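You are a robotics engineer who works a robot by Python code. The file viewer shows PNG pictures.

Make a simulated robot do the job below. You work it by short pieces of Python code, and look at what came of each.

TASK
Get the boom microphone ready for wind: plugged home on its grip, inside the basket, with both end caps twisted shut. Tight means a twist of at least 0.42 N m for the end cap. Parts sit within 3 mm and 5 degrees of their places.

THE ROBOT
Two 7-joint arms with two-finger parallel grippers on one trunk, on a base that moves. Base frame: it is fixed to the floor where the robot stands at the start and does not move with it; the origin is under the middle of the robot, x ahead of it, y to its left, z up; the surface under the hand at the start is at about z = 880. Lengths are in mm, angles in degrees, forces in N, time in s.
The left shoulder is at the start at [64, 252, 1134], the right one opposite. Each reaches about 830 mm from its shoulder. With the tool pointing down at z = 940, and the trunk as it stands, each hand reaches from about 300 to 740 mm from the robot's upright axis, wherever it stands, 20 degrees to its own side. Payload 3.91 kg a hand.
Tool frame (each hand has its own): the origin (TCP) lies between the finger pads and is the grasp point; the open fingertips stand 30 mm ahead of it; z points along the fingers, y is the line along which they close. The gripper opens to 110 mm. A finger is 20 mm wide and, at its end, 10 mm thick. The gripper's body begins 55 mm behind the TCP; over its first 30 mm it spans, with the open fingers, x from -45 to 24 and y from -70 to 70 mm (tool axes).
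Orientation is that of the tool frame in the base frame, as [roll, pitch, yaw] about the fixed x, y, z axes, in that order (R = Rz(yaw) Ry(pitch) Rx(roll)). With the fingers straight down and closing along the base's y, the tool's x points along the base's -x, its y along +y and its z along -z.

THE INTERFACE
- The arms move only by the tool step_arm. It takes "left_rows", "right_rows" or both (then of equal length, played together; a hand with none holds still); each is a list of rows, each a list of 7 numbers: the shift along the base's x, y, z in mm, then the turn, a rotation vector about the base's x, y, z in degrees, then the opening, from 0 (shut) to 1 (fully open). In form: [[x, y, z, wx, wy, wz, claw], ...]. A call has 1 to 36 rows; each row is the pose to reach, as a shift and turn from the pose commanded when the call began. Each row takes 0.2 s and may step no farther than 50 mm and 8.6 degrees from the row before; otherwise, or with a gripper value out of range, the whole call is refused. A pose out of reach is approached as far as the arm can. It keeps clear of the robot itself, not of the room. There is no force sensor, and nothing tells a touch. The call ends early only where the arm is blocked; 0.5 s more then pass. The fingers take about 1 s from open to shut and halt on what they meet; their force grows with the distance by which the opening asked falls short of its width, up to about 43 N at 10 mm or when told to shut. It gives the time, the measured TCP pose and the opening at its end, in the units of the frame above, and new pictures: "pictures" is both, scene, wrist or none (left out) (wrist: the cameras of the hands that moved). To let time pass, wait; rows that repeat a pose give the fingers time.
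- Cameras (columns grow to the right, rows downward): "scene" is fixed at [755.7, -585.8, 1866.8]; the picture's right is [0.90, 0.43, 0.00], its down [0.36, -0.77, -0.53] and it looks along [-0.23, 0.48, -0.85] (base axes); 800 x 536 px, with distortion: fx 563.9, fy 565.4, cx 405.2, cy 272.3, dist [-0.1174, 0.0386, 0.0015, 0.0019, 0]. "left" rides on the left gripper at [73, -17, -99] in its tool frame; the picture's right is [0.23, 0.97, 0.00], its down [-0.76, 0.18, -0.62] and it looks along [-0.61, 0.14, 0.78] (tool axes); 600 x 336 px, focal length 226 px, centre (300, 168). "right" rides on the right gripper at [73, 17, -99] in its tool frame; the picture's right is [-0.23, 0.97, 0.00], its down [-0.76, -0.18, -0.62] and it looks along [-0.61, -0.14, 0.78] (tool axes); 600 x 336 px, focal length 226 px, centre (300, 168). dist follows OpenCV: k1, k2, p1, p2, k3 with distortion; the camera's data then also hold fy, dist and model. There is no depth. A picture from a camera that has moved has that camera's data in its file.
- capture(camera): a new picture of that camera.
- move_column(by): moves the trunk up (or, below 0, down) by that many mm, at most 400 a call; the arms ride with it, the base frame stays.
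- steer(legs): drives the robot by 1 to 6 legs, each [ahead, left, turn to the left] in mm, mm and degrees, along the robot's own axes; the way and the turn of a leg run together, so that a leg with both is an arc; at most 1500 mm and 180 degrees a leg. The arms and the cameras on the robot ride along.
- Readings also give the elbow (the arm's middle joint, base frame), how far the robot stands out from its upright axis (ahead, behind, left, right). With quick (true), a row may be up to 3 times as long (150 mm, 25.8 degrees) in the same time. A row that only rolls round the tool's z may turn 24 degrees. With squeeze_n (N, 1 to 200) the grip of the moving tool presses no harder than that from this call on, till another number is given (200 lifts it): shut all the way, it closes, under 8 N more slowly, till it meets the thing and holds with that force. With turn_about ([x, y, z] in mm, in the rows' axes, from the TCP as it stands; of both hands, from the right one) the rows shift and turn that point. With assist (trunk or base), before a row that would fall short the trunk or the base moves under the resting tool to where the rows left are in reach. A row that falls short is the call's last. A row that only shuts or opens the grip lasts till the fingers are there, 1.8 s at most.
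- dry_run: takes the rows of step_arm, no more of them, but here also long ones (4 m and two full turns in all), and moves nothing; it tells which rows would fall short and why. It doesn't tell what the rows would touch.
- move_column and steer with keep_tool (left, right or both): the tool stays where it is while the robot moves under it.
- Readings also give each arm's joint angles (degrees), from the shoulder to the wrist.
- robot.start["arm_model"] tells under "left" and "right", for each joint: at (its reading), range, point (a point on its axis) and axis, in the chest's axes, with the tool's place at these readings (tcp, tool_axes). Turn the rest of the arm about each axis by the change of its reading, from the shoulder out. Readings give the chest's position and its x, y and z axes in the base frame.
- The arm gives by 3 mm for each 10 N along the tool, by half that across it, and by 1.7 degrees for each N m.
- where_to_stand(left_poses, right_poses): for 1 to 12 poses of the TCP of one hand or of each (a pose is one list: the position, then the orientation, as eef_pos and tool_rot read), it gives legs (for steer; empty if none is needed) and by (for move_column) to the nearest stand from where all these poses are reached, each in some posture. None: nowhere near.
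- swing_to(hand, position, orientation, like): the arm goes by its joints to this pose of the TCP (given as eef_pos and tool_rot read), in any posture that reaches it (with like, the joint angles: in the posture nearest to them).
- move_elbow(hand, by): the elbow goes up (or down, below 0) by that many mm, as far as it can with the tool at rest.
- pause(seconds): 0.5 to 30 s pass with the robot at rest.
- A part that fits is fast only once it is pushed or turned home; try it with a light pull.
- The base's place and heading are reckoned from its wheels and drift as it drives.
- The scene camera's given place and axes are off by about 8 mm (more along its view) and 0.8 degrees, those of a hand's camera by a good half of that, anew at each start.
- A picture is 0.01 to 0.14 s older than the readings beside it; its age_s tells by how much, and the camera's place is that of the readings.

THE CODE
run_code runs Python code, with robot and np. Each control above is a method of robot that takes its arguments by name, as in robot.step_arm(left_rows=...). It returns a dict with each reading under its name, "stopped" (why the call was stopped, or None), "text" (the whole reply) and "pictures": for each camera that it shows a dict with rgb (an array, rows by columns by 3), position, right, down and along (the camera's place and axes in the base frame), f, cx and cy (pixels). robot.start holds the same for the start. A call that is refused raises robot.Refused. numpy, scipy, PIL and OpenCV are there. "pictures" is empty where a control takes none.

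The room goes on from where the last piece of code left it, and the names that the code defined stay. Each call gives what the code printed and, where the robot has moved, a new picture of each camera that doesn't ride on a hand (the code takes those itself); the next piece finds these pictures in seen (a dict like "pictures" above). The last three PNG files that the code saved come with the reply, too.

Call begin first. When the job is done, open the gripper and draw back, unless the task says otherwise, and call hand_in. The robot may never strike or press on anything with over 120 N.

Request:
begin()

```text
The code runs in /workdir/runs/start0.
clock: 0.0
left_eef_pos: [289.3, 108.0, 1181.7]
left_tool_rot: [-179.4, -1.8, -177.6]
left_gripper_width: 110.3
left_joint angles: [139.5, 30.1, -64.3, 122.7, -50.2, 106.6, -73.6]
left_elbow: [338.0, 395.9, 1261.7]
right_eef_pos: [405.2, -153.9, 1252.4]
right_tool_rot: [179.9, 0.0, 180.0]
right_gripper_width: 110.0
right_joint angles: [149.0, 32.8, -76.0, 97.0, -56.5, 115.2, -104.7]
right_elbow: [311.3, -407.1, 1294.1]
trunk travel left (down, up): [-397.0, 117.0]
robot x, y, heading: [3.8, -4.6, 0.2]
stands out: [450.0, 292.0, 468.0, 480.0]
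chest position: [46.5, -0.7, 1142.7]
chest axes: [[0.8906, 0.0, -0.4548], [0.0, 1.0, 0.0], [0.4548, 0.0, 0.8906]]
at 0 s; pictures: scene
```

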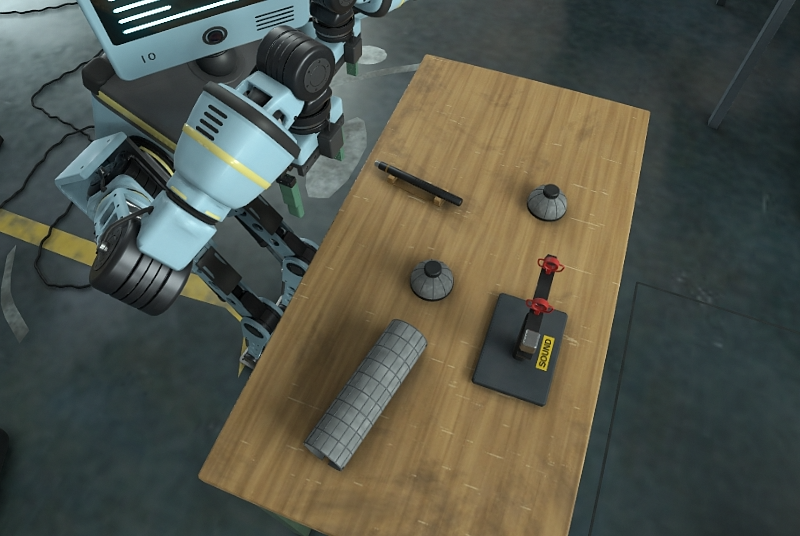

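```python
from PIL import Image
import cv2
print(robot.start.keys())
print(robot.start['arm_model'])
def save(p,name,scale=1,crop=None):
    im=Image.fromarray(p['rgb'] if isinstance(p,dict) else p)
    if crop: im=im.crop(crop)
    if scale!=1: im=im.resize((int(im.width*scale),int(im.height*scale)),Image.LANCZOS)
    im.save(name)
r=robot.capture(camera='scene'); print(r.keys()); sc=r['pictures']['scene']
print({k:v for k,v in sc.items() if k!='rgb'})
save(sc,'s.png',3,(280,130,640,490))
for c in ['left','right']:
    r=robot.capture(camera=c); p=r['pictures'][c]; print({k:v for k,v in p.items() if k!='rgb'}); save(p,c+'.png',2)
```

```text
dict_keys(['stopped', 'text', 'clock', 'left_eef_pos', 'left_tool_rot', 'left_gripper_width', 'left_joint angles', 'left_elbow', 'right_eef_pos', 'right_tool_rot', 'right_gripper_width', 'right_joint angles', 'right_elbow', 'trunk travel left (down, up)', 'robot x, y, heading', 'stands out', 'chest position', 'chest axes', 'pictures', 'arm_model'])
{'left': {'at': [139.53, 30.11, -64.28, 122.71, -50.24, 106.6, -73.62], 'range': [[-66.0, 170.0], [-23.0, 147.0], [-147.0, 147.0], [2.0, 144.0], [-164.0, 164.0], [-115.0, 115.0], [-172.0, 172.0]], 'point': [[20.0, 182.0, 0.0], [20.0, 252.0, 0.0], [76.1, 302.1, 65.7], [205.8, 395.6, 237.8], [186.5, 304.5, 281.3], [116.6, 110.9, 317.0], [140.1, 110.2, 267.2]], 'axis': [[0.0, -1.0, 0.0], [-0.7607, 0.0, 0.649], [-0.5615, -0.5016, -0.6581], [0.8267, -0.3755, -0.4191], [0.3344, 0.9268, -0.1707], [0.8765, -0.2394, 0.4176], [-0.4273, 0.0124, 0.904]], 'slides': [False, False, False, False, False, False, False], 'tcp': [197.8, 108.5, 145.2], 'tool_axes': [[-0.9035, -0.044, -0.4264], [-0.0345, 0.999, -0.03], [0.4273, -0.0124, -0.904]]}, 'right': {'at': [148.98, 32.83, -76.05, 96.98, -56.49, 115.16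, -104.73], 'range': [[-66.0, 170.0], [-23.0, 147.0], [-147.0, 147.0], [2.0, 144.0], [-164.0, 164.0], [-115.0, 115.0], [-172.0, 172.0]], 'point': [[20.0, -182.0, 0.0], [20.0, -252.0, 0.0], [63.2, -306.1, 71.9], [166.1, -407.9, 256.9], [180.3, -335.1, 328.0], [182.7, -152.2, 428.9], [207.8, -152.2, 379.9]], 'axis': [[0.0, -1.0, 0.0], [0.8569, 0.0, -0.5154], [0.4331, -0.5421, 0.7201], [-0.899, -0.2026, 0.3882], [0.0115, 0.8753, 0.4834], [-0.8613, 0.2542, -0.4399], [0.4549, 0.0001, -0.8906]], 'slides': [False, False, False, False, False, False, False], 'tcp': [269.2, -152.2, 259.7], 'tool_axes': [[-0.8906, -0.0001, -0.4549], [-0.0001, 1.0, 0.0], [0.4549, 0.0001, -0.8906]]}}
dict_keys(['stopped', 'text', 'taken', 'pictures'])
{'position': array([ 755.7, -585.8, 1866.8]), 'right': array([0.9035, 0.4285, 0.    ]), 'down': array([ 0.3634, -0.7662, -0.5301]), 'along': array([-0.2271,  0.4789, -0.848 ]), 'f': 563.9, 'cx': 405.2, 'cy': 272.3, 'fy': 565.4, 'dist': array([-0.1174,  0.0386,  0.0015,  0.0019,  0.    ]), 'model': 'radial', 'age_s': 0.051}
{'position': array([ 218.2,   91.2, 1283.5]), 'right': array([-0.2708,  0.9626, -0.0033]), 'down': array([0.7711, 0.219 , 0.5978]), 'along': array([ 0.5762,  0.1594, -0.8016]), 'f': 226.0, 'cx': 300.0, 'cy': 168.0, 'age_s': 0.051}
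{'position': array([ 330.7, -136.5, 1350.9]), 'right': array([ 0.2268,  0.974 , -0.    ]), 'down': array([ 0.7622, -0.1774,  0.6226]), 'along': array([ 0.6063, -0.1412, -0.7825]), 'f': 226.0, 'cx': 300.0, 'cy': 168.0, 'age_s': 0.037}
at 0 s; pictures: s.png, left.png, right.png
```

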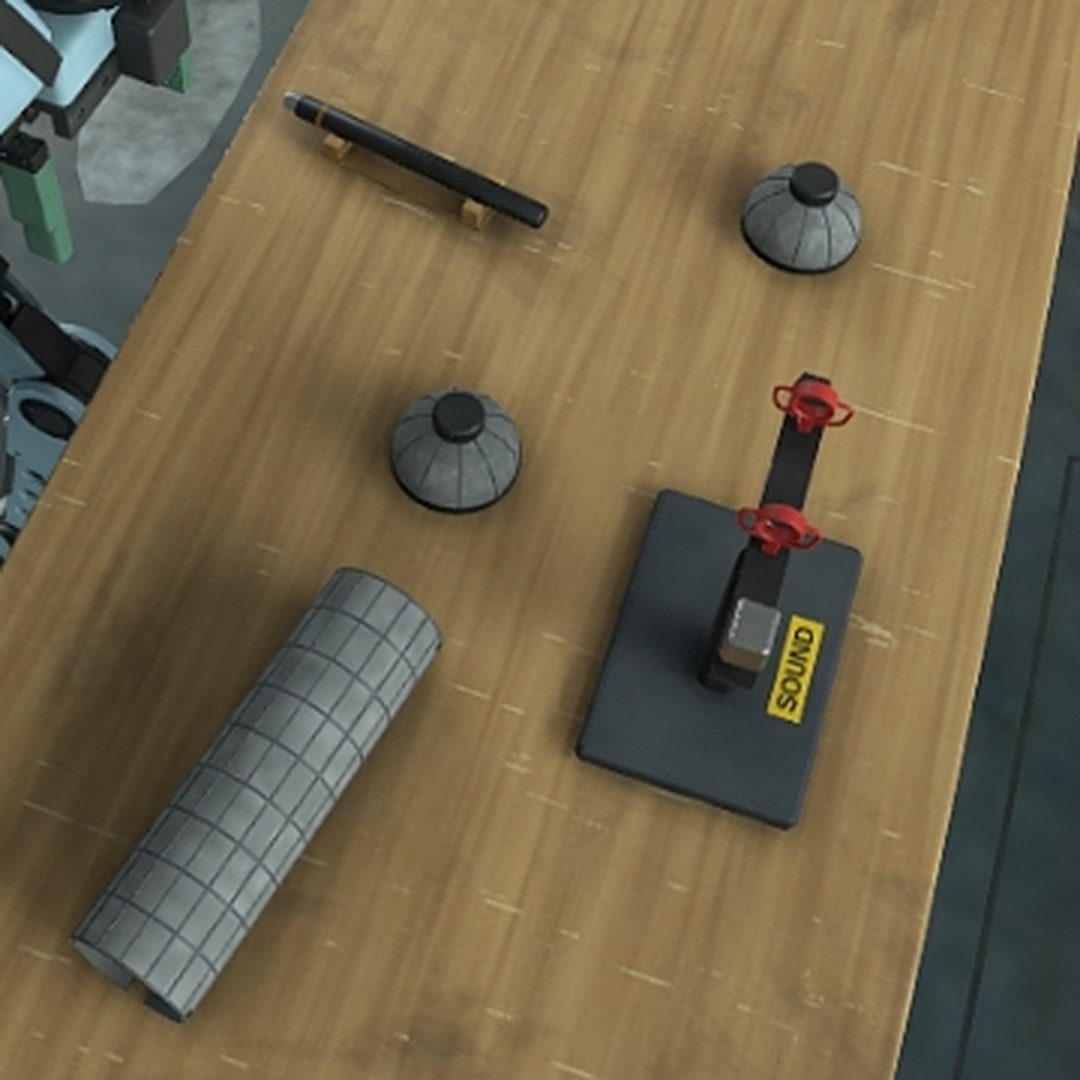

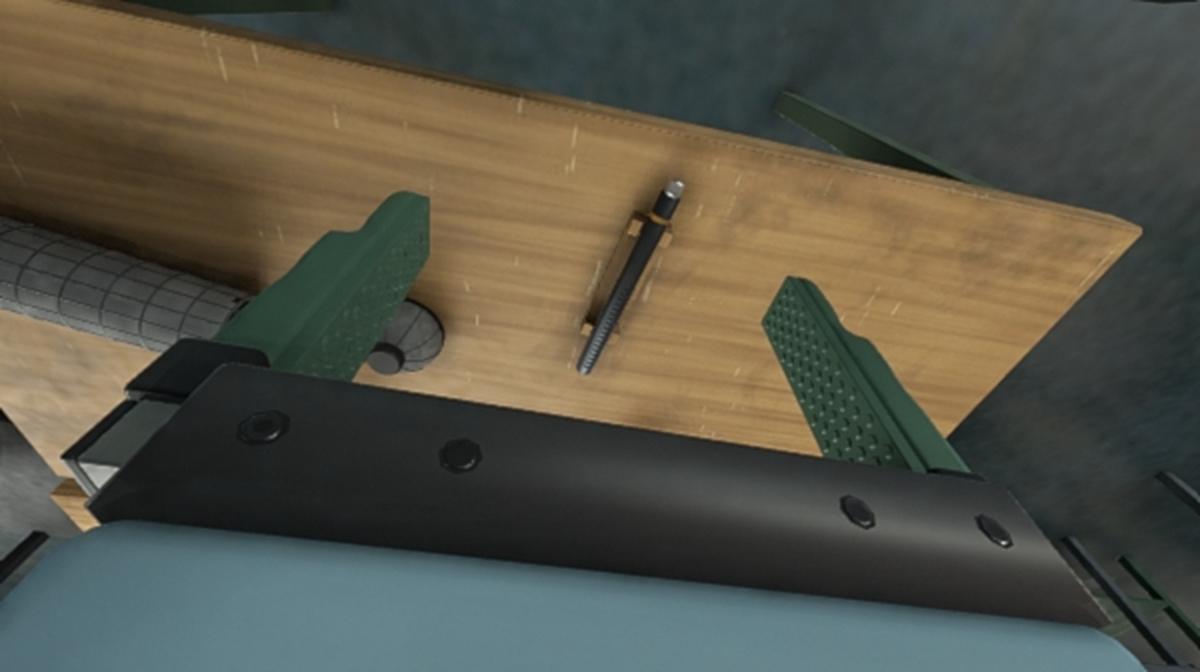

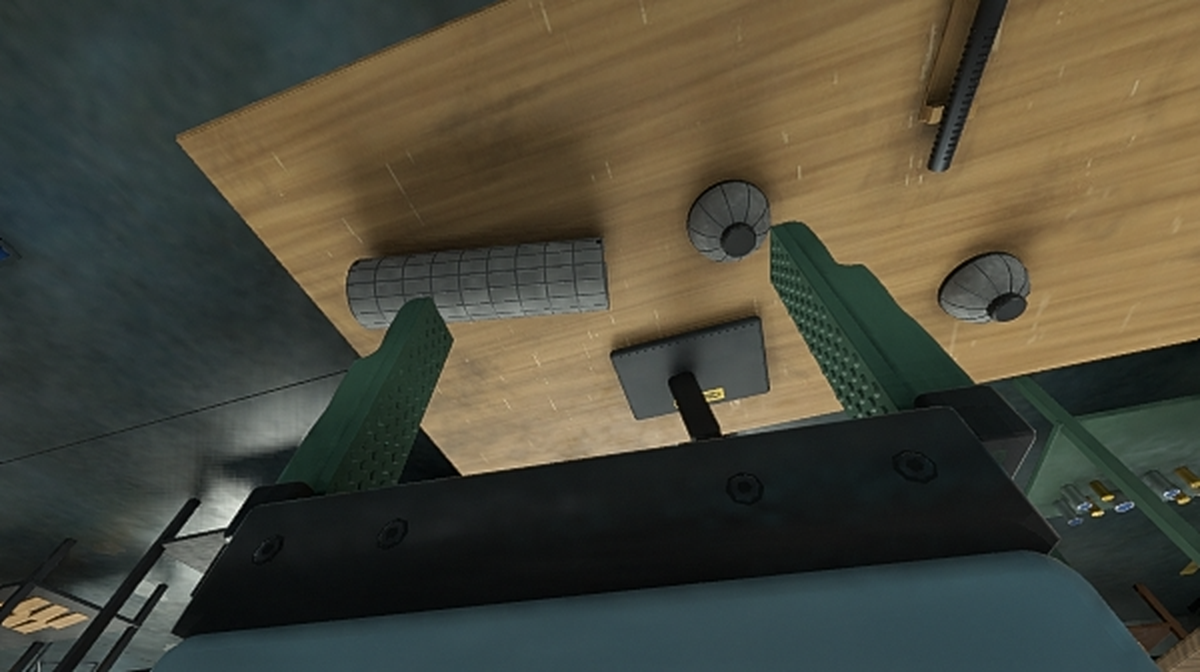

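```python
from scipy.spatial.transform import Rotation as Rot
np.set_printoptions(precision=1,suppress=True,linewidth=150)
def ray(p,u,v):
    if 'dist' in p and p.get('dist') is not None:
        K=np.array([[p['f'],0,p['cx']],[0,p['fy'],p['cy']],[0,0,1]])
        x,y=cv2.undistortPoints(np.array([[[u,v]]],float),K,np.array(p['dist'],float))[0,0]
    else:
        x=(u-p['cx'])/p['f']; y=(v-p['cy'])/p['f']
    d=np.array(p['along'])+x*np.array(p['right'])+y*np.array(p['down'])
    return np.array(p['position'],float),d/np.linalg.norm(d)
def onz(p,u,v,z):
    o,d=ray(p,u,v); return o+d*(z-o[2])/d[2]
def proj(p,X):
    X=np.atleast_2d(np.array(X,float))-np.array(p['position'])
    c=np.stack([X@p['right'],X@p['down'],X@p['along']],1)
    x=c[:,0]/c[:,2]; y=c[:,1]/c[:,2]
    if 'dist' in p and p.get('dist') is not None:
        k1,k2,p1,p2,k3=p['dist']; r2=x*x+y*y; f=1+k1*r2+k2*r2*r2+k3*r2**3
        x,y=x*f+2*p1*x*y+p2*(r2+2*x*x), y*f+p1*(r2+2*y*y)+2*p2*x*y
        return np.stack([p['f']*x+p['cx'],p['fy']*y+p['cy']],1)
    return np.stack([p['f']*x+p['cx'],p['f']*y+p['cy']],1)
def tri(obs):
    A=np.zeros((3,3));b=np.zeros(3);rs=[]
    for p,u,v in obs:
        o,d=ray(p,u,v); M=np.eye(3)-np.outer(d,d); A+=M;b+=M@o; rs.append((o,M))
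    X=np.linalg.solve(A,b)
    return X,np.array([np.linalg.norm(M@(X-o)) for o,M in rs])
L0=robot.capture(camera='left')['pictures']['left']; R0=robot.capture(camera='right')['pictures']['right']
def s3(u,v): return (280+u/3,130+v/3)
print('cap1 knob',tri([(sc,*s3(458,412)),(R0,738/2,240/2),(L0,386/2,359/2)]))
print('cap2 knob',tri([(sc,*s3(815,180)),(R0,1010/2,307/2)]))
print('mic tip',tri([(sc,*s3(543,215)),(R0,938/2,168/2),(L0,584/2,372/2)]))
print('mic plug',tri([(sc,*s3(288,100)),(L0,677/2,184/2)]))
print('table corner',tri([(sc,199,476),(R0,177/2,137/2)]),tri([(sc,426,55),(L0,1141/2,231/2)]))
for n,(u,v) in dict(b1=(665,490),b2=(863,550),b3=(795,826),b4=(577,752)).items(): print(n,onz(sc,*s3(u,v),892))
print('base corners',tri([(sc,*s3(665,490)),(R0,760/2,317/2)]),tri([(sc,*s3(577,752)),(R0,611/2,353/2)]))
for n,(u,v) in dict(t1=(390,600),t2=(130,965)).items(): print(n,onz(sc,*s3(u,v),925))
for u,v in [(199,476),(426,55),(650,111),(570,535)]: print(onz(sc,u,v,880))
```

```text
cap1 knob (array([554.2, -40.2, 943.8]), array([ 7.6, 11.2,  6.9]))
cap2 knob (array([704.1, 238.2, 953.8]), array([7.9, 7.9]))
mic tip (array([537.6, 156.2, 916. ]), array([ 8. , 12.4,  5.8]))
mic plug (array([317.1, 182.6, 919.2]), array([0.9, 0.9]))
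table corner (array([ 354.9, -555. ,  898.1]), array([1.1, 1.1])) (array([248.1, 614.8, 895.4]), array([3.4, 3.4]))
b1 [689.9   2.7 892. ]
b2 [823.8  15.9 892. ]
b3 [ 841.6 -181.5  892. ]
b4 [ 705.3 -193.2  892. ]
base corners (array([689.5, -16.5, 912.8]), array([6., 6.])) (array([ 704.3, -205.1,  911.9]), array([4.2, 4.2]))
t1 [ 565.4 -163.7  925. ]
t2 [ 530.5 -429.1  925. ]
[ 346.3 -554.8  880. ]
[238.3 639.3 880. ]
[855. 692. 880.]
[ 951.7 -370.1  880. ]
at 0 s; pictures: none, as the robot has not moved
```

```python
ST=dict(robot.start)
def RM(rpy): return Rot.from_euler('xyz',rpy,degrees=True).as_matrix()
def RPY(R): return Rot.from_matrix(R).as_euler('xyz',degrees=True)
def RV(v): return Rot.from_rotvec(np.radians(np.array(v,float))).as_matrix()
def rv(R): return np.degrees(Rot.from_matrix(R).as_rotvec())
def nz(v): v=np.array(v,float); return v/np.linalg.norm(v)
def meas(h): return np.array(ST[h+'_eef_pos'],float),RM(ST[h+'_tool_rot'])
CMD={h:list(meas(h)) for h in ['left','right']}
CLAW={'left':1.0,'right':1.0}
def upd(r):
    for k,v in r.items():
        if k not in('pictures',): ST[k]=v
    return r
def resync(h=None):
    for k in ([h] if h else ['left','right']): CMD[k]=list(meas(k))
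def frame(z,x=None,y=None):
    z=nz(z)
    if x is not None:
        x=np.array(x,float); x=nz(x-z*(x@z)); y=np.cross(z,x)
    else:
        y=np.array(y,float); y=nz(y-z*(y@z)); x=np.cross(y,z)
    return np.stack([x,y,z],1)
def path(h,wps,mm=30,deg=6):
    p0,R0=CMD[h]; out=[]
    for p,R in wps:
        p=p0 if p is None else np.array(p,float); R=R0 if R is None else R
        w=rv(R@R0.T); n=int(max(1,np.ceil(np.linalg.norm(p-p0)/mm-1e-6),np.ceil(np.linalg.norm(w)/deg-1e-6)))
        for i in range(1,n+1): out.append((p0+(p-p0)*i/n,RV(w*i/n)@R0))
        p0,R0=p,R
    return out
def rows_of(h,ps,claw):
    p0,R0=CMD[h]
    return [[*map(float,p-p0),*map(float,rv(R@R0.T)),float(claw)] for p,R in ps]
def show(h):
    p,R=meas(h); pc,Rc=CMD[h]
    print(h,'pos',p,'rpy',np.array(ST[h+'_tool_rot']),'w',ST[h+'_gripper_width'],'err',p-pc,rv(R@Rc.T),'J',np.array(ST[h+'_joint angles']),'elb',np.array(ST[h+'_elbow']))
def play(h,ps,claw=None,verbose=True,chunk=36,**kw):
    if claw is not None: CLAW[h]=claw
    i=0
    while i<len(ps):
        n=min(chunk,len(ps)-i)
        while n>1 and max(np.linalg.norm(rv(R@CMD[h][1].T)) for p,R in ps[i:i+n])>165: n-=1
        seg=ps[i:i+n]
        r=upd(robot.step_arm(**{h+'_rows':rows_of(h,seg,CLAW[h])},**kw))
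        if r['stopped']:
            print('STOPPED',r['stopped']); print(r['text']); resync(h); return False
        CMD[h]=[seg[-1][0].copy(),seg[-1][1].copy()]; i+=n
    if verbose: show(h)
    return True
def go(h,p=None,R=None,claw=None,mm=30,deg=6,**kw):
    return play(h,path(h,[(p,R)],mm,deg),claw,**kw)
def dry(h,wps):
    ps=path(h,wps,150,25)
    r=robot.dry_run(**{h+'_rows':rows_of(h,ps,CLAW[h])}); print(r['text']); return r
PICS={}
def cap(c,name=None,scale=2,crop=None):
    p=robot.capture(camera=c)['pictures'][c]
    if c!='scene': p['tcp']=meas(c); p['cam']=c
    if name: PICS[name]=p; save(p,name+'.png',scale,crop)
    return p
L0['tcp']=meas('left');L0['cam']='left';R0['tcp']=meas('right');R0['cam']='right'
PICS['L0']=L0;PICS['R0']=R0;PICS['S0']=sc
RD=frame([0,0,-1],x=[-1,0,0])
def pitched(a,yaw=0): return RV([0,0,yaw])@RV([0,-a,0])@RD
print(pitched(30))
dry('right',[([600,-110,1170],pitched(35))])
```

```text
[[-0.9  0.   0.5]
 [ 0.   1.   0. ]
 [-0.5  0.  -0.9]]
every row is in reach
at 0 s; pictures: scene
```

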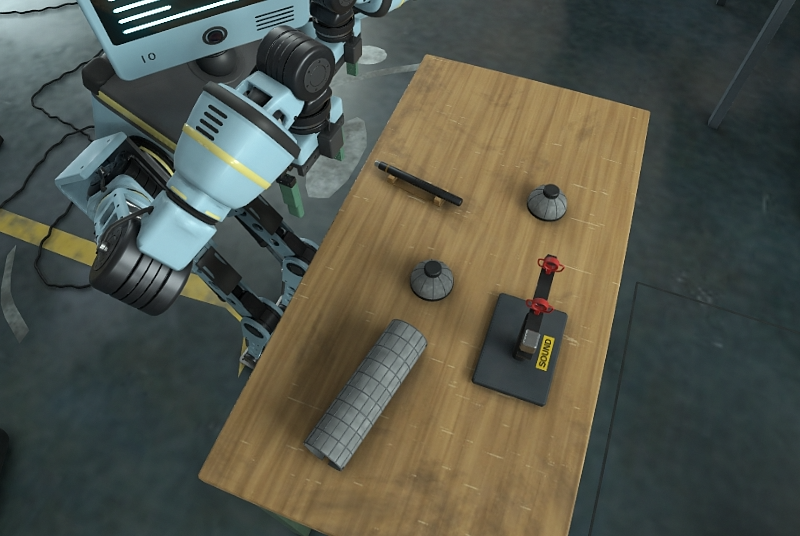

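```python
np.set_printoptions(precision=2,suppress=True,linewidth=170)
go('right',[620,-110,1190],pitched(30))
p=cap('right','R1',2)
```

```text
right pos [ 619.1 -108.3 1189.6] rpy [-179.8   29.9  179.7] w 110.0 err [-0.9  1.7 -0.4] [-0.17  0.1  -0.4 ] J [ 142.5   22.1  -89.5   79.3  -94.    88.2 -122.6] elb [ 355.  -351.  1268.4]
at 2 s; pictures: scene, R1.png
```

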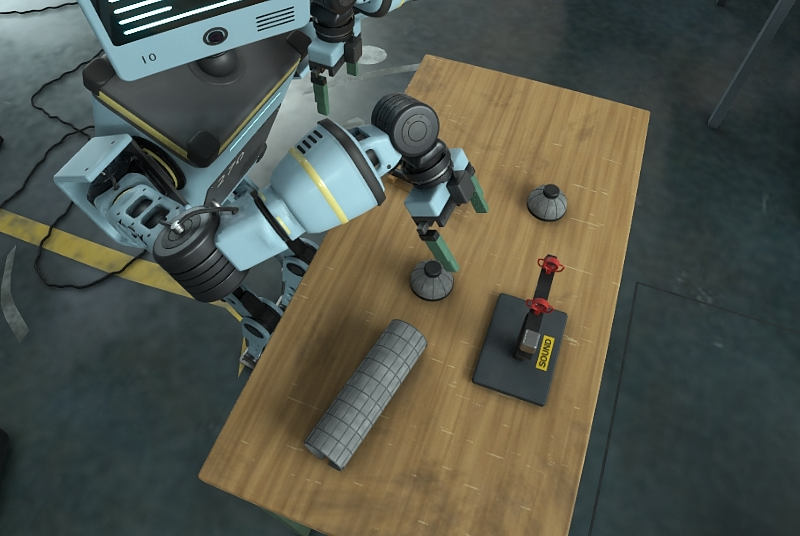

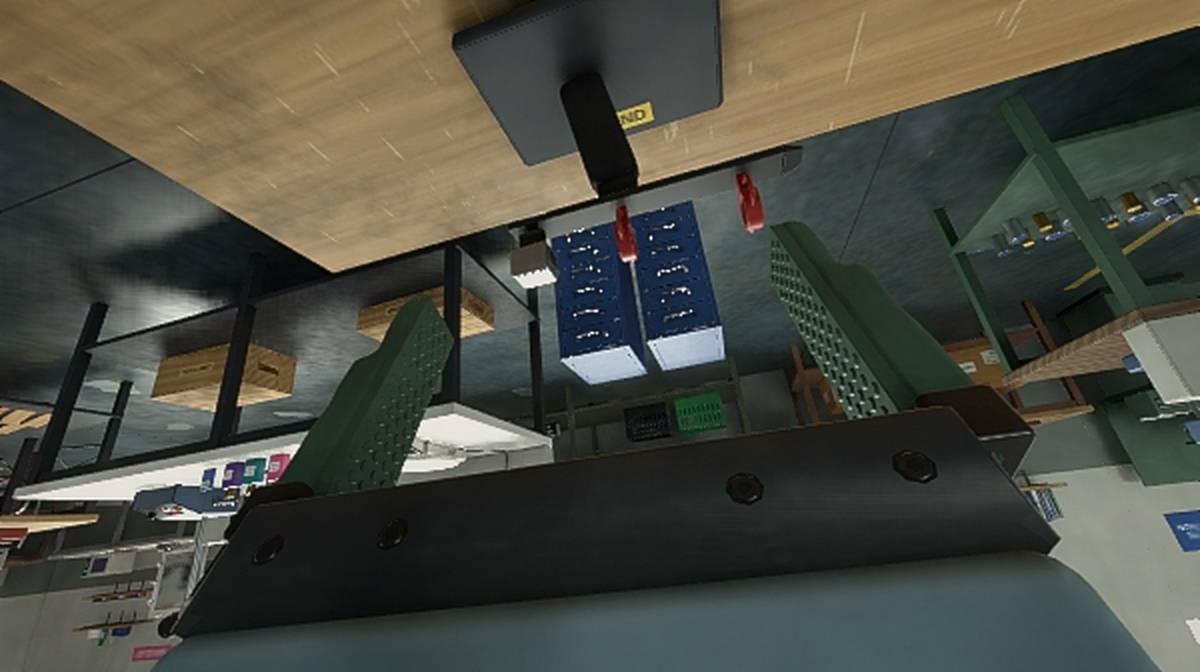

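```python
R1=PICS['R1']
print('ring front',tri([(sc,*s3(813,403)),(R1,751/2,207/2)]))
print('ring rear',tri([(sc,*s3(780,525)),(R1,626/2,240/2)]))
print('sock top',tri([(sc,*s3(753,625)),(R1,535/2,277/2)]))
print('base corner',tri([(sc,*s3(577,752)),(R1,453/2,42/2)]),tri([(sc,*s3(795,826)),(R1,527/2,165/2)]),tri([(sc,*s3(863,550)),(R1,723/2,102/2)]))
save(R1,'a.png',5,(220,0,420,160))
print(R1['position'],R1['along'])
```

```text
ring front (array([ 757.65,  -22.33, 1072.76]), array([3.87, 3.87]))
ring rear (array([ 764.63, -103.39, 1072.33]), array([3.13, 3.13]))
sock top (array([ 770.25, -169.95, 1082.  ]), array([2.4, 2.4]))
base corner (array([ 707.25, -201.99,  915.66]), array([1.04, 1.04])) (array([ 838.59, -192.49,  915.18]), array([1.55, 1.55])) (array([820.7 ,  -4.13, 918.01]), array([3.61, 3.61]))
[ 507.8  -90.3 1239.4] [ 0.92 -0.15 -0.37]
at 2 s; pictures: a.png
```

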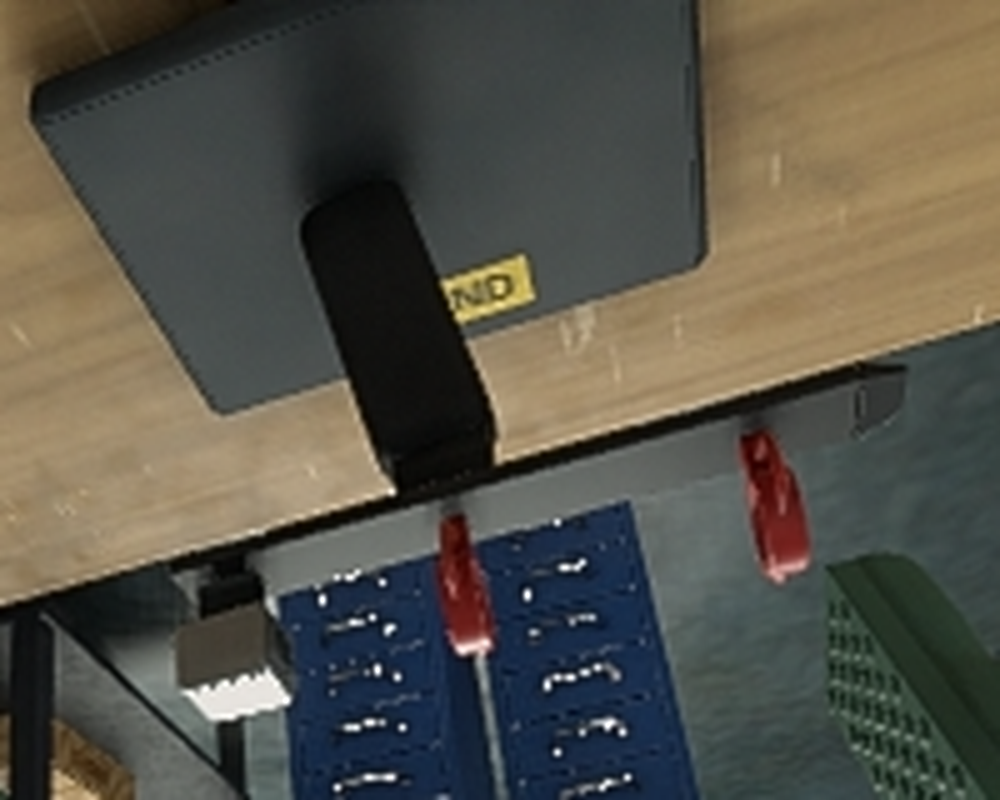

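```python
save(sc,'a.png',3,(40,60,400,420))
ax=nz([-0.085,0.996,0])
def pose(p,R): return [*map(float,p),*map(float,RPY(R))]
for name,kw in dict(
 mic=dict(left_poses=[pose([740,220,1070],frame([0,0,-1],x=-ax)),pose([752,40,1070],frame([0,0,-1],x=-ax))]),
 mic2=dict(left_poses=[pose([740,220,1070],frame([0,0,-1],x=ax)),pose([752,40,1070],frame([0,0,-1],x=ax))]),
 capF=dict(left_poses=[pose([740,200,1070],frame(-ax,x=[0,0,1])),pose([745,140,1070],frame(-ax,x=[0,0,1]))]),
 capR=dict(right_poses=[pose([783,-310,1070],frame(ax,x=[0,0,1])),pose([778,-250,1070],frame(ax,x=[0,0,1]))]),
 bask=dict(right_poses=[pose([548,-300,940],frame([0,0,-1],x=-ax)),pose([735,230,1070],frame([0,0,-1],x=-ax)),pose([760,-50,1070],frame([0,0,-1],x=-ax))]),
 baskL=dict(left_poses=[pose([548,-300,940],frame([0,0,-1],x=-ax)),pose([735,230,1070],frame([0,0,-1],x=-ax)),pose([760,-50,1070],frame([0,0,-1],x=-ax))]),
).items():
    r=robot.where_to_stand(**kw); print(name,r['text'])
```

```text
code6:8: UserWarning: Gimbal lock detected. Setting third angle to zero since it is not possible to uniquely determine all angles.
  capF=dict(left_poses=[pose([740,200,1070],frame(-ax,x=[0,0,1])),pose([745,140,1070],frame(-ax,x=[0,0,1]))]),
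code6:9: UserWarning: Gimbal lock detected. Setting third angle to zero since it is not possible to uniquely determine all angles.
  capR=dict(right_poses=[pose([783,-310,1070],frame(ax,x=[0,0,1])),pose([778,-250,1070],frame(ax,x=[0,0,1]))]),
mic legs: [[225.0, -75.0, 0.0]]
by: 0.0
mic2 legs: [[225.0, -75.0, 0.0]]
by: 0.0
capF legs: [[150.0, 0.0, 0.0]]
by: -100.0
capR legs: [[225.0, -225.0, 0.0]]
by: 0.0
bask legs: [[150.0, 150.0, 0.0], [0.0, 0.0, 30.0]]
by: 0.0
baskL legs: [[225.0, -150.0, 0.0]]
by: 0.0
at 2 s; pictures: scene, a.png
```

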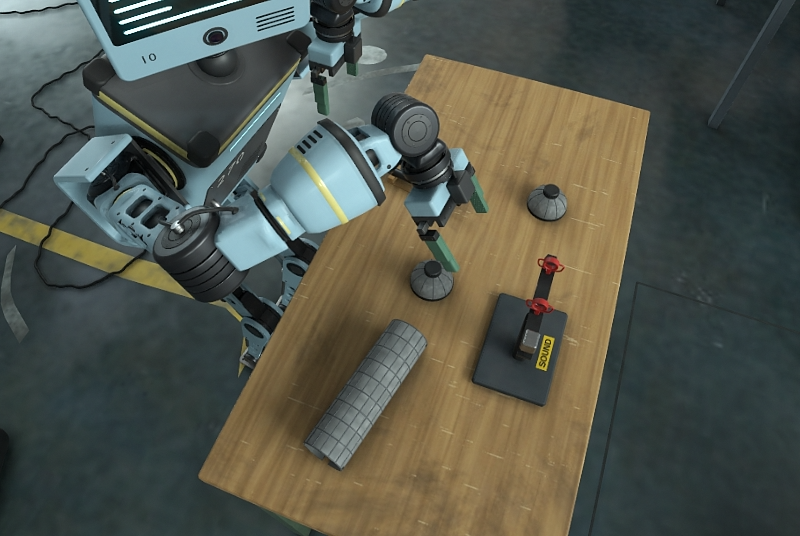

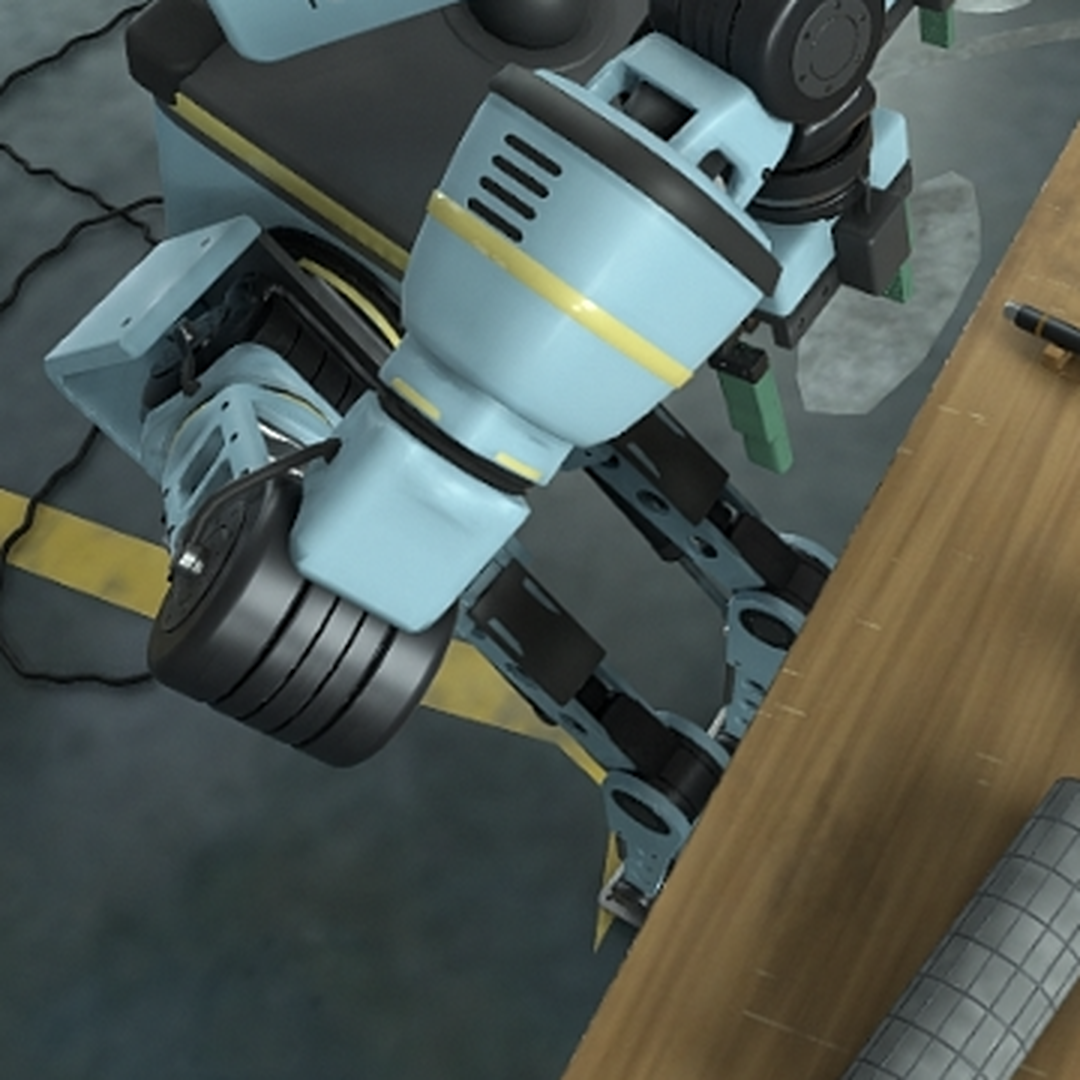

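```python
import warnings; warnings.filterwarnings('ignore')
Rb=frame([-0.25,-0.25,-1],x=[1,1,0])
wps=[([380,250,1200],frame([0,0,-1],x=[0,-1,0])),([400,350,1170],frame([0,0,-1],x=[1,0,0])),([380,400,1150],Rb)]
dry('left',wps)
wps2=[([380,300,1200],frame([0,0,-1],x=[-1,1,0])),([380,400,1150],frame([0,-0.3,-1],x=[0,1,0]))]
dry('left',wps2)
```

```text
left hand would fall short: row 1, 2, 3, 4, 5, 6, 7, 8, 9, 10 (row 1: the arm would meet the robot's body; short by 26.0 mm and 13.0 degrees; another posture of the arm reaches the last pose; with assist the robot looks for a place from which the rows are in reach)
left hand would fall short: row 3, 4 (row 3: joint 6, 7 at its end (1 is at the shoulder); short by 39.0 mm and 17.0 degrees; another posture of the arm reaches the last pose; with assist the robot looks for a place from which the rows are in reach)
at 2 s; pictures: scene
```

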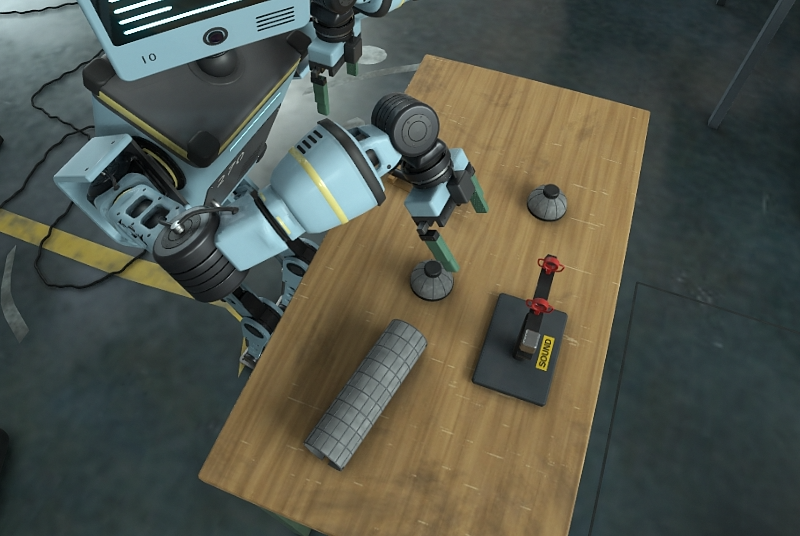

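```python
from scipy.optimize import least_squares
AM=robot.start['arm_model']
def chest():
    return np.array(ST['chest position'],float),np.array(ST['chest axes'],float).T
def fk(h,q,ch=None):
    m=AM[h]; R=np.eye(3); t=np.zeros(3); pts=[]
    for i in range(7):
        a=nz(m['axis'][i]); p=np.array(m['point'][i]); pts.append(R@p+t)
        Ri=Rot.from_rotvec(a*np.radians(q[i]-m['at'][i])).as_matrix()
        t=t+R@(p-Ri@p); R=R@Ri
    P=R@np.array(m['tcp'])+t; RR=R@np.array(m['tool_axes']).T
    c,C=ch or chest()
    return c+C@P,C@RR,[c+C@x for x in pts]
for h in ['left','right']:
    P,RR,pts=fk(h,ST[h+'_joint angles']); print(P,RPY(RR),pts[3],pts[1],pts[5]); show(h)
print(ST['chest position'],ST['chest axes'])
wps=[([420,250,1160],RD),([430,350,1130],frame([0,0,-1],x=[0,-1,0])),([430,380,1100],frame([0,0,-1],x=[1,0,0])),([380,380,1080],frame([-0.2,-0.2,-1],x=[1,0.6,0]))]
dry('left',wps)
```

```text
[ 289.29  108.09 1182.86] [-179.38   -1.82 -177.46] [ 338.55  394.96 1261.14] [  65.1   251.4  1133.47] [ 295.22  110.46 1372.78]
left pos [ 289.4  108.  1181.8] rpy [-179.4   -1.8 -177.6] w 110.3 err [0.1 0.  0.1] [0. 0. 0.] J [139.7  30.1 -64.2 122.6 -50.1 106.7 -73.6] elb [ 338.6  393.6 1263.8]
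[ 620.6  -108.72 1190.12] [-179.89   29.87  179.83] [ 353.86 -349.96 1270.51] [  65.1  -252.6  1133.47] [ 525.91 -108.04 1354.87]
right pos [ 619.1 -108.3 1189.6] rpy [-179.8   29.9  179.7] w 110.0 err [-0.9  1.7 -0.4] [-0.17  0.1  -0.4 ] J [ 142.5   22.1  -89.5   79.3  -94.    88.2 -122.6] elb [ 355.  -351.  1268.4]
[47.3, -0.6, 1142.6] [[0.8898, 0.0, -0.4563], [0.0, 1.0, 0.0], [0.4563, 0.0, 0.8898]]
left hand would fall short: row 11, 12 (row 11: joint 6, 7 at its end (1 is at the shoulder); short by 9.0 mm and 127.0 degrees; another posture of the arm reaches the last pose; with assist the robot looks for a place from which the rows are in reach)
at 2 s; pictures: scene
```

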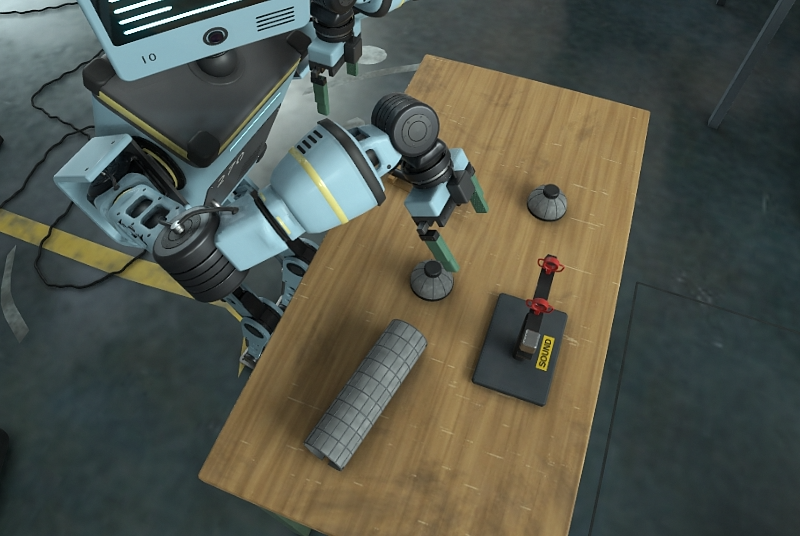

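```python
wps=[([420,250,1160],RD),([430,350,1130],frame([0,0,-1],x=[0,-1,0])),([430,380,1080],frame([0,0,-1],x=[1,0,0])),([380,380,1030],frame([-0.1,-0.15,-1],x=[1,0.6,0]))]
r=dry('left',wps)
if 'every row' in r['text']:
    play('left',path('left',wps))
    p=cap('left','L1',2)
```

```text
left hand would fall short: row 11, 12 (row 11: joint 6, 7 at its end (1 is at the shoulder); short by 11.0 mm and 127.0 degrees; another posture of the arm reaches the last pose; with assist the robot looks for a place from which the rows are in reach)
at 2 s; pictures: scene
```

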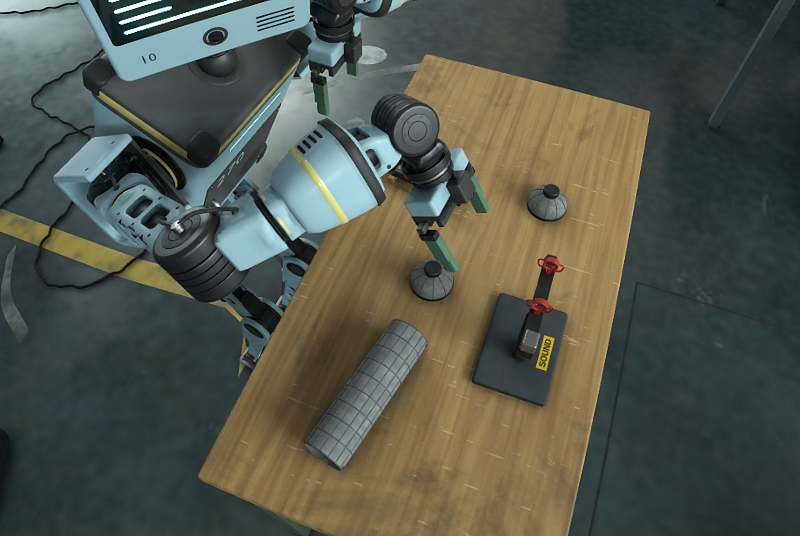

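```python
def rows_of(h,ps,claw):
    p0,R0=CMD[h]; out=[]; prev=np.zeros(3)
    for p,R in ps:
        w=rv(R@R0.T); n=np.linalg.norm(w)
        if n>1e-6:
            c=[w+360*k*w/n for k in(-1,0,1)]; w=min(c,key=lambda x:np.linalg.norm(x-prev))
        prev=w; out.append([*map(float,p-p0),*map(float,w),float(claw)])
    return out
r=dry('left',wps)
if 'every row' in r['text']:
    play('left',path('left',wps))
    p=cap('left','L1',2)
```

```text
every row is in reach
left pos [ 378.4  379.3 1029.1] rpy [175.6   9.1  30.1] w 110.3 err [-1.6 -0.7 -0.9] [ 0.11 -0.05 -0.16] J [ 141.4   80.3 -102.   119.2  -70.3   97.7   71.1] elb [ 143.1  574.9 1164.7]
at 12 s; pictures: scene, L1.png
```

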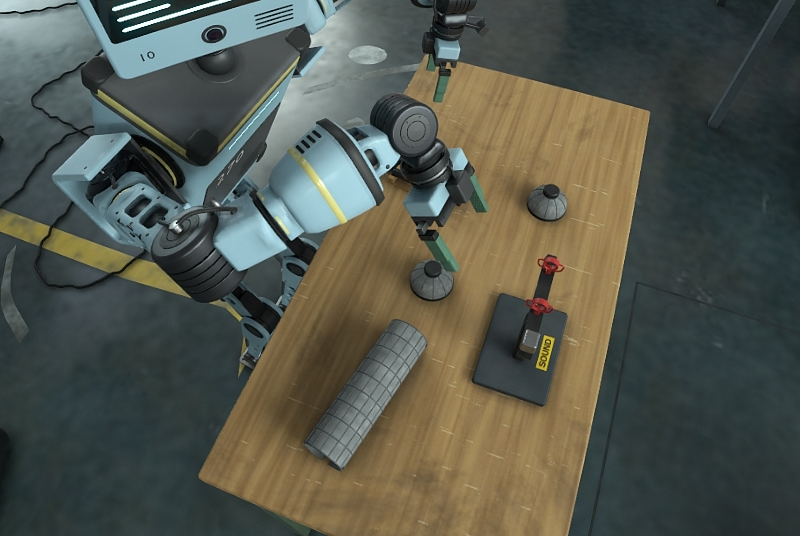

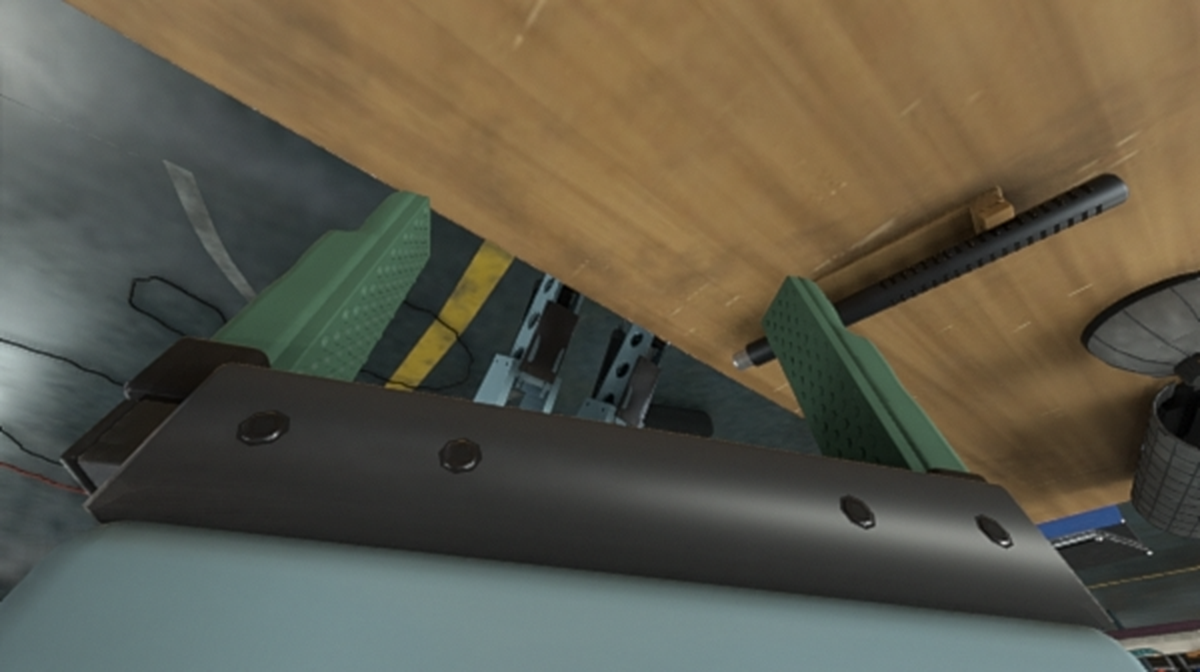

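```python
for P,Rr in [([250,520,1030],frame([0,-0.7,-1],x=[0,1,0])),([300,500,1030],frame([0,-0.7,-1],x=[0.3,1,0])),([350,450,1030],frame([-0.1,-0.7,-1],x=[0.3,1,0])),([350,400,1050],frame([0,-0.8,-1],x=[0.3,1,0]))]:
    r=dry('left',[(P,Rr)])
    if 'every row' in r['text']:
        go('left',P,Rr); p=cap('left','L2',2); break
```

```text
every row is in reach
left pos [ 250.   520.8 1033.2] rpy [-179.9   35.2   90.3] w 110.3 err [0.  0.8 3.2] [-0.21  0.08  0.24] J [128.6 114.3 -87.3 108.4 -54.  104.9  93.5] elb [ -43.6  568.9 1110.6]
at 14 s; pictures: scene, L2.png
```

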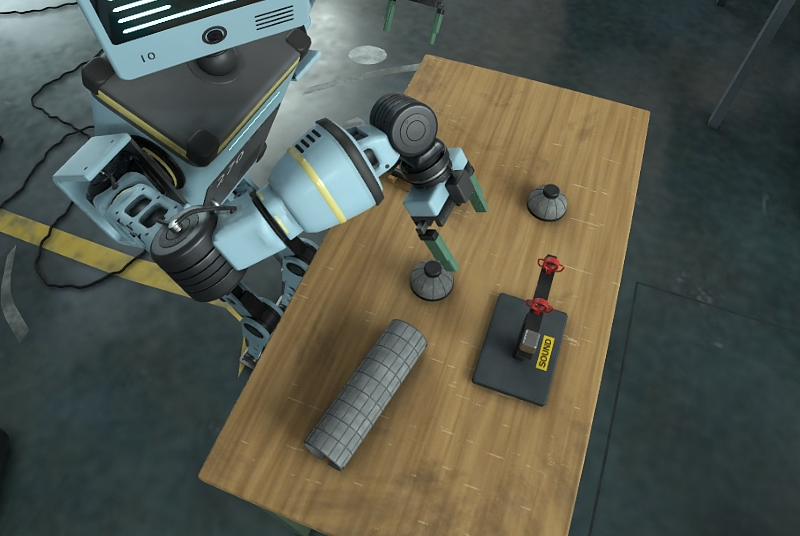

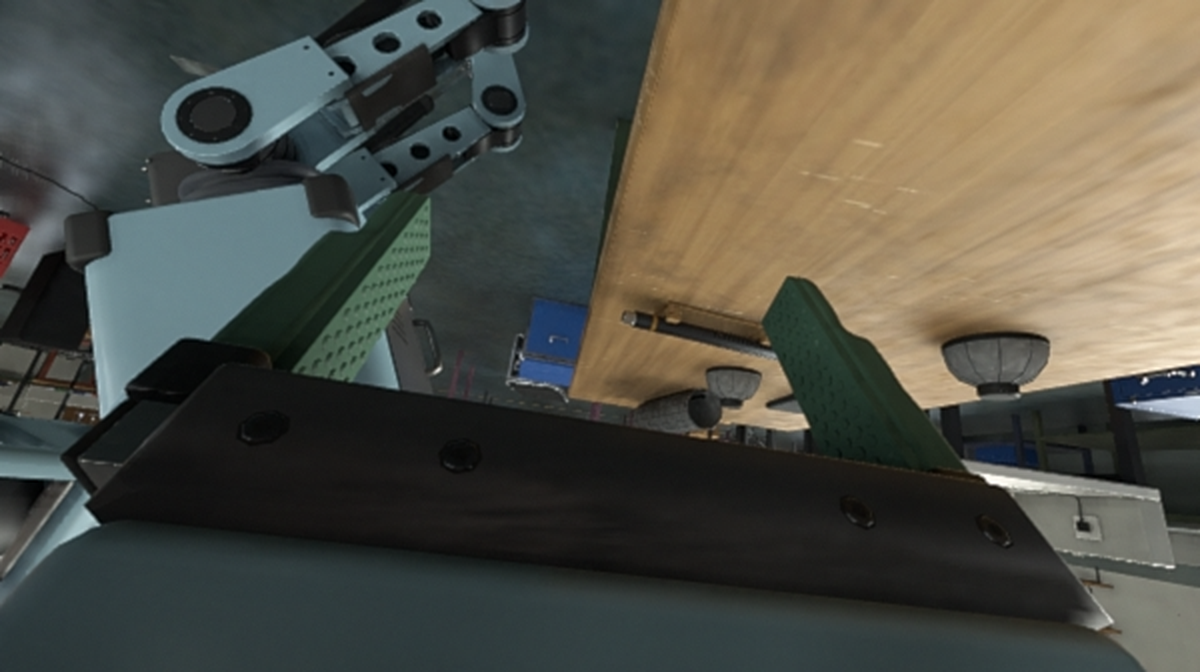

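```python
L2=PICS['L2']
def ony(p,u,v,y):
    o,d=ray(p,u,v); return o+d*(y-o[1])/d[1]
for n,(u,v,y) in dict(torsobot=(360,222,130),kneeL=(528,30,110),kneeR=(524,110,-110),hip=(213,115,160),front=(400,330,130)).items(): print(n,ony(L2,u/2,v/2,y))
print(onz(L2,640/2,100/2,895),onz(L2,590/2,300/2,895))
print(ST['stands out'],ST['robot x, y, heading'])
```

```text
torsobot [ 14.88 130.   832.  ]
kneeL [143.84 110.   466.76]
kneeR [ 134.96 -110.    413.54]
hip [-147.89  160.    757.21]
front [ 88.55 130.   949.11]
[261.51 463.72 895.  ] [283.82 189.35 895.  ]
[643.0, 292.0, 697.0, 417.0] [3.8, -4.6, 0.2]
at 14 s; pictures: none, as the robot has not moved
```

```python
go('right',[450,-200,1200],pitched(20))
go('left',[330,430,1090],frame([0,0,-1],x=[0.6,1,0]))
r=upd(robot.steer(legs=[[165,-35,0]])); print(r['text']); resync()
```

```text
right pos [ 449.7 -197.2 1201.6] rpy [-179.6   20.  -179.9] w 110.0 err [-0.3  2.8  1.6] [-0.38 -0.   -0.04] J [ 149.3   45.   -83.5  112.   -76.2  100.9 -111.2] elb [ 280.8 -465.8 1273.5]
left pos [ 329.2  430.6 1091.9] rpy [-179.8    0.2   59.2] w 110.3 err [-0.8  0.6  1.9] [-0.07  0.27  0.16] J [129.5  88.9 -73.1 124.2 -72.1 113.9  98.5] elb [  97.6  583.6 1150.2]
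clock: 20.7
left_eef_pos: [494.7, 396.2, 1091.5]
left_tool_rot: [-179.9, 0.0, 59.1]
left_gripper_width: 110.3
left_joint angles: [129.5, 89.1, -73.1, 124.4, -72.3, 113.8, 98.5]
left_elbow: [263.2, 549.2, 1150.1]
right_eef_pos: [613.9, -234.3, 1201.2]
right_tool_rot: [-179.6, 20.1, 179.9]
right_gripper_width: 110.0
right_joint angles: [149.2, 44.9, -83.5, 112.0, -76.3, 100.9, -111.2]
right_elbow: [442.6, -501.5, 1273.8]
trunk travel left (down, up): [-397.0, 117.0]
robot x, y, heading: [162.3, -35.1, -0.1]
stands out: [472.0, 292.0, 652.0, 532.0]
chest position: [210.5, -35.9, 1142.8]
chest axes: [[0.8908, -0.003, -0.4543], [0.0033, 1.0, -0.0001], [0.4543, -0.0014, 0.8908]]
at 21 s; pictures: scene
```

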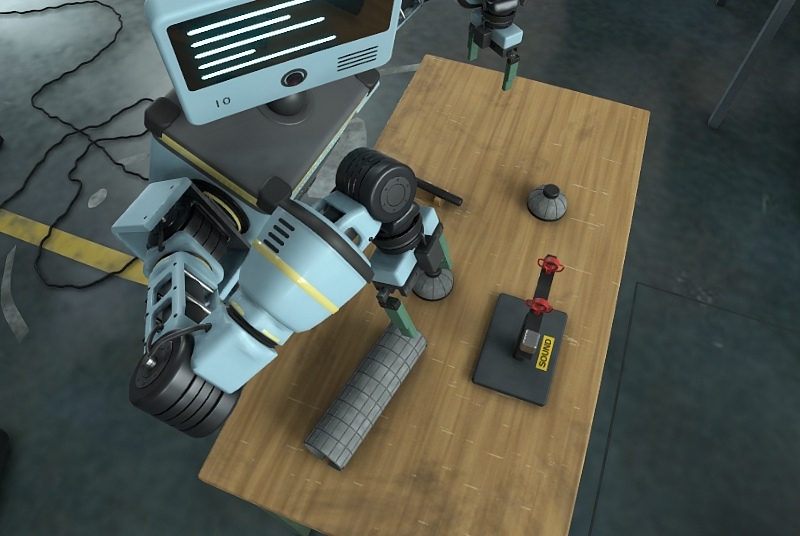

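```python
def vw(h,name,P,Rr,wps=None,scale=2):
    w=(wps or [])+[(P,Rr)]
    ps=path(h,w,150,25)
    r=robot.dry_run(**{h+'_rows':rows_of(h,ps,CLAW[h])})
    if 'every row' not in r['text']: print(name,r['text']); return None
    if not play(h,path(h,w)): return None
    robot.pause(seconds=0.5) and None
    upd(robot.pause(seconds=0.5))
    return cap(h,name,scale)
vw('left','La',[500,260,1050],frame([0,0,-1],x=[0,1,0]))
vw('left','Lb',[560,200,1050],frame([0,0,-1],x=[1,0,0]))
vw('left','Lc',[540,130,1050],frame([0,0,-1],x=[0.3,-1,0]))
```

```text
left pos [ 497.3  258.9 1050. ] rpy [179.9  -0.5  89.9] w 110.3 err [-2.7 -1.1  0. ] [ 0.5 -0.1 -0.1] J [124.9  71.6 -75.8 137.  -72.1 103.1 157.9] elb [ 358.1  521.3 1164.4]
left pos [ 560.4  199.  1049.1] rpy [179.8   0.1  -0.2] w 110.3 err [ 0.4 -1.  -0.9] [-0.2  0.1 -0.2] J [122.7  55.4 -75.8 125.1 -76.1 103.3  71.8] elb [ 441.7  473.6 1162.3]
left pos [ 539.4  130.4 1051. ] rpy [179.9   0.1 -73.5] w 110.3 err [-0.6  0.4  1. ] [ 0.07  0.12 -0.2 ] J [120.8  43.6 -73.3 127.2 -75.7 103.7  12.4] elb [ 489.5  427.6 1164. ]
at 32 s; pictures: scene, La.png, Lb.png, Lc.png
```

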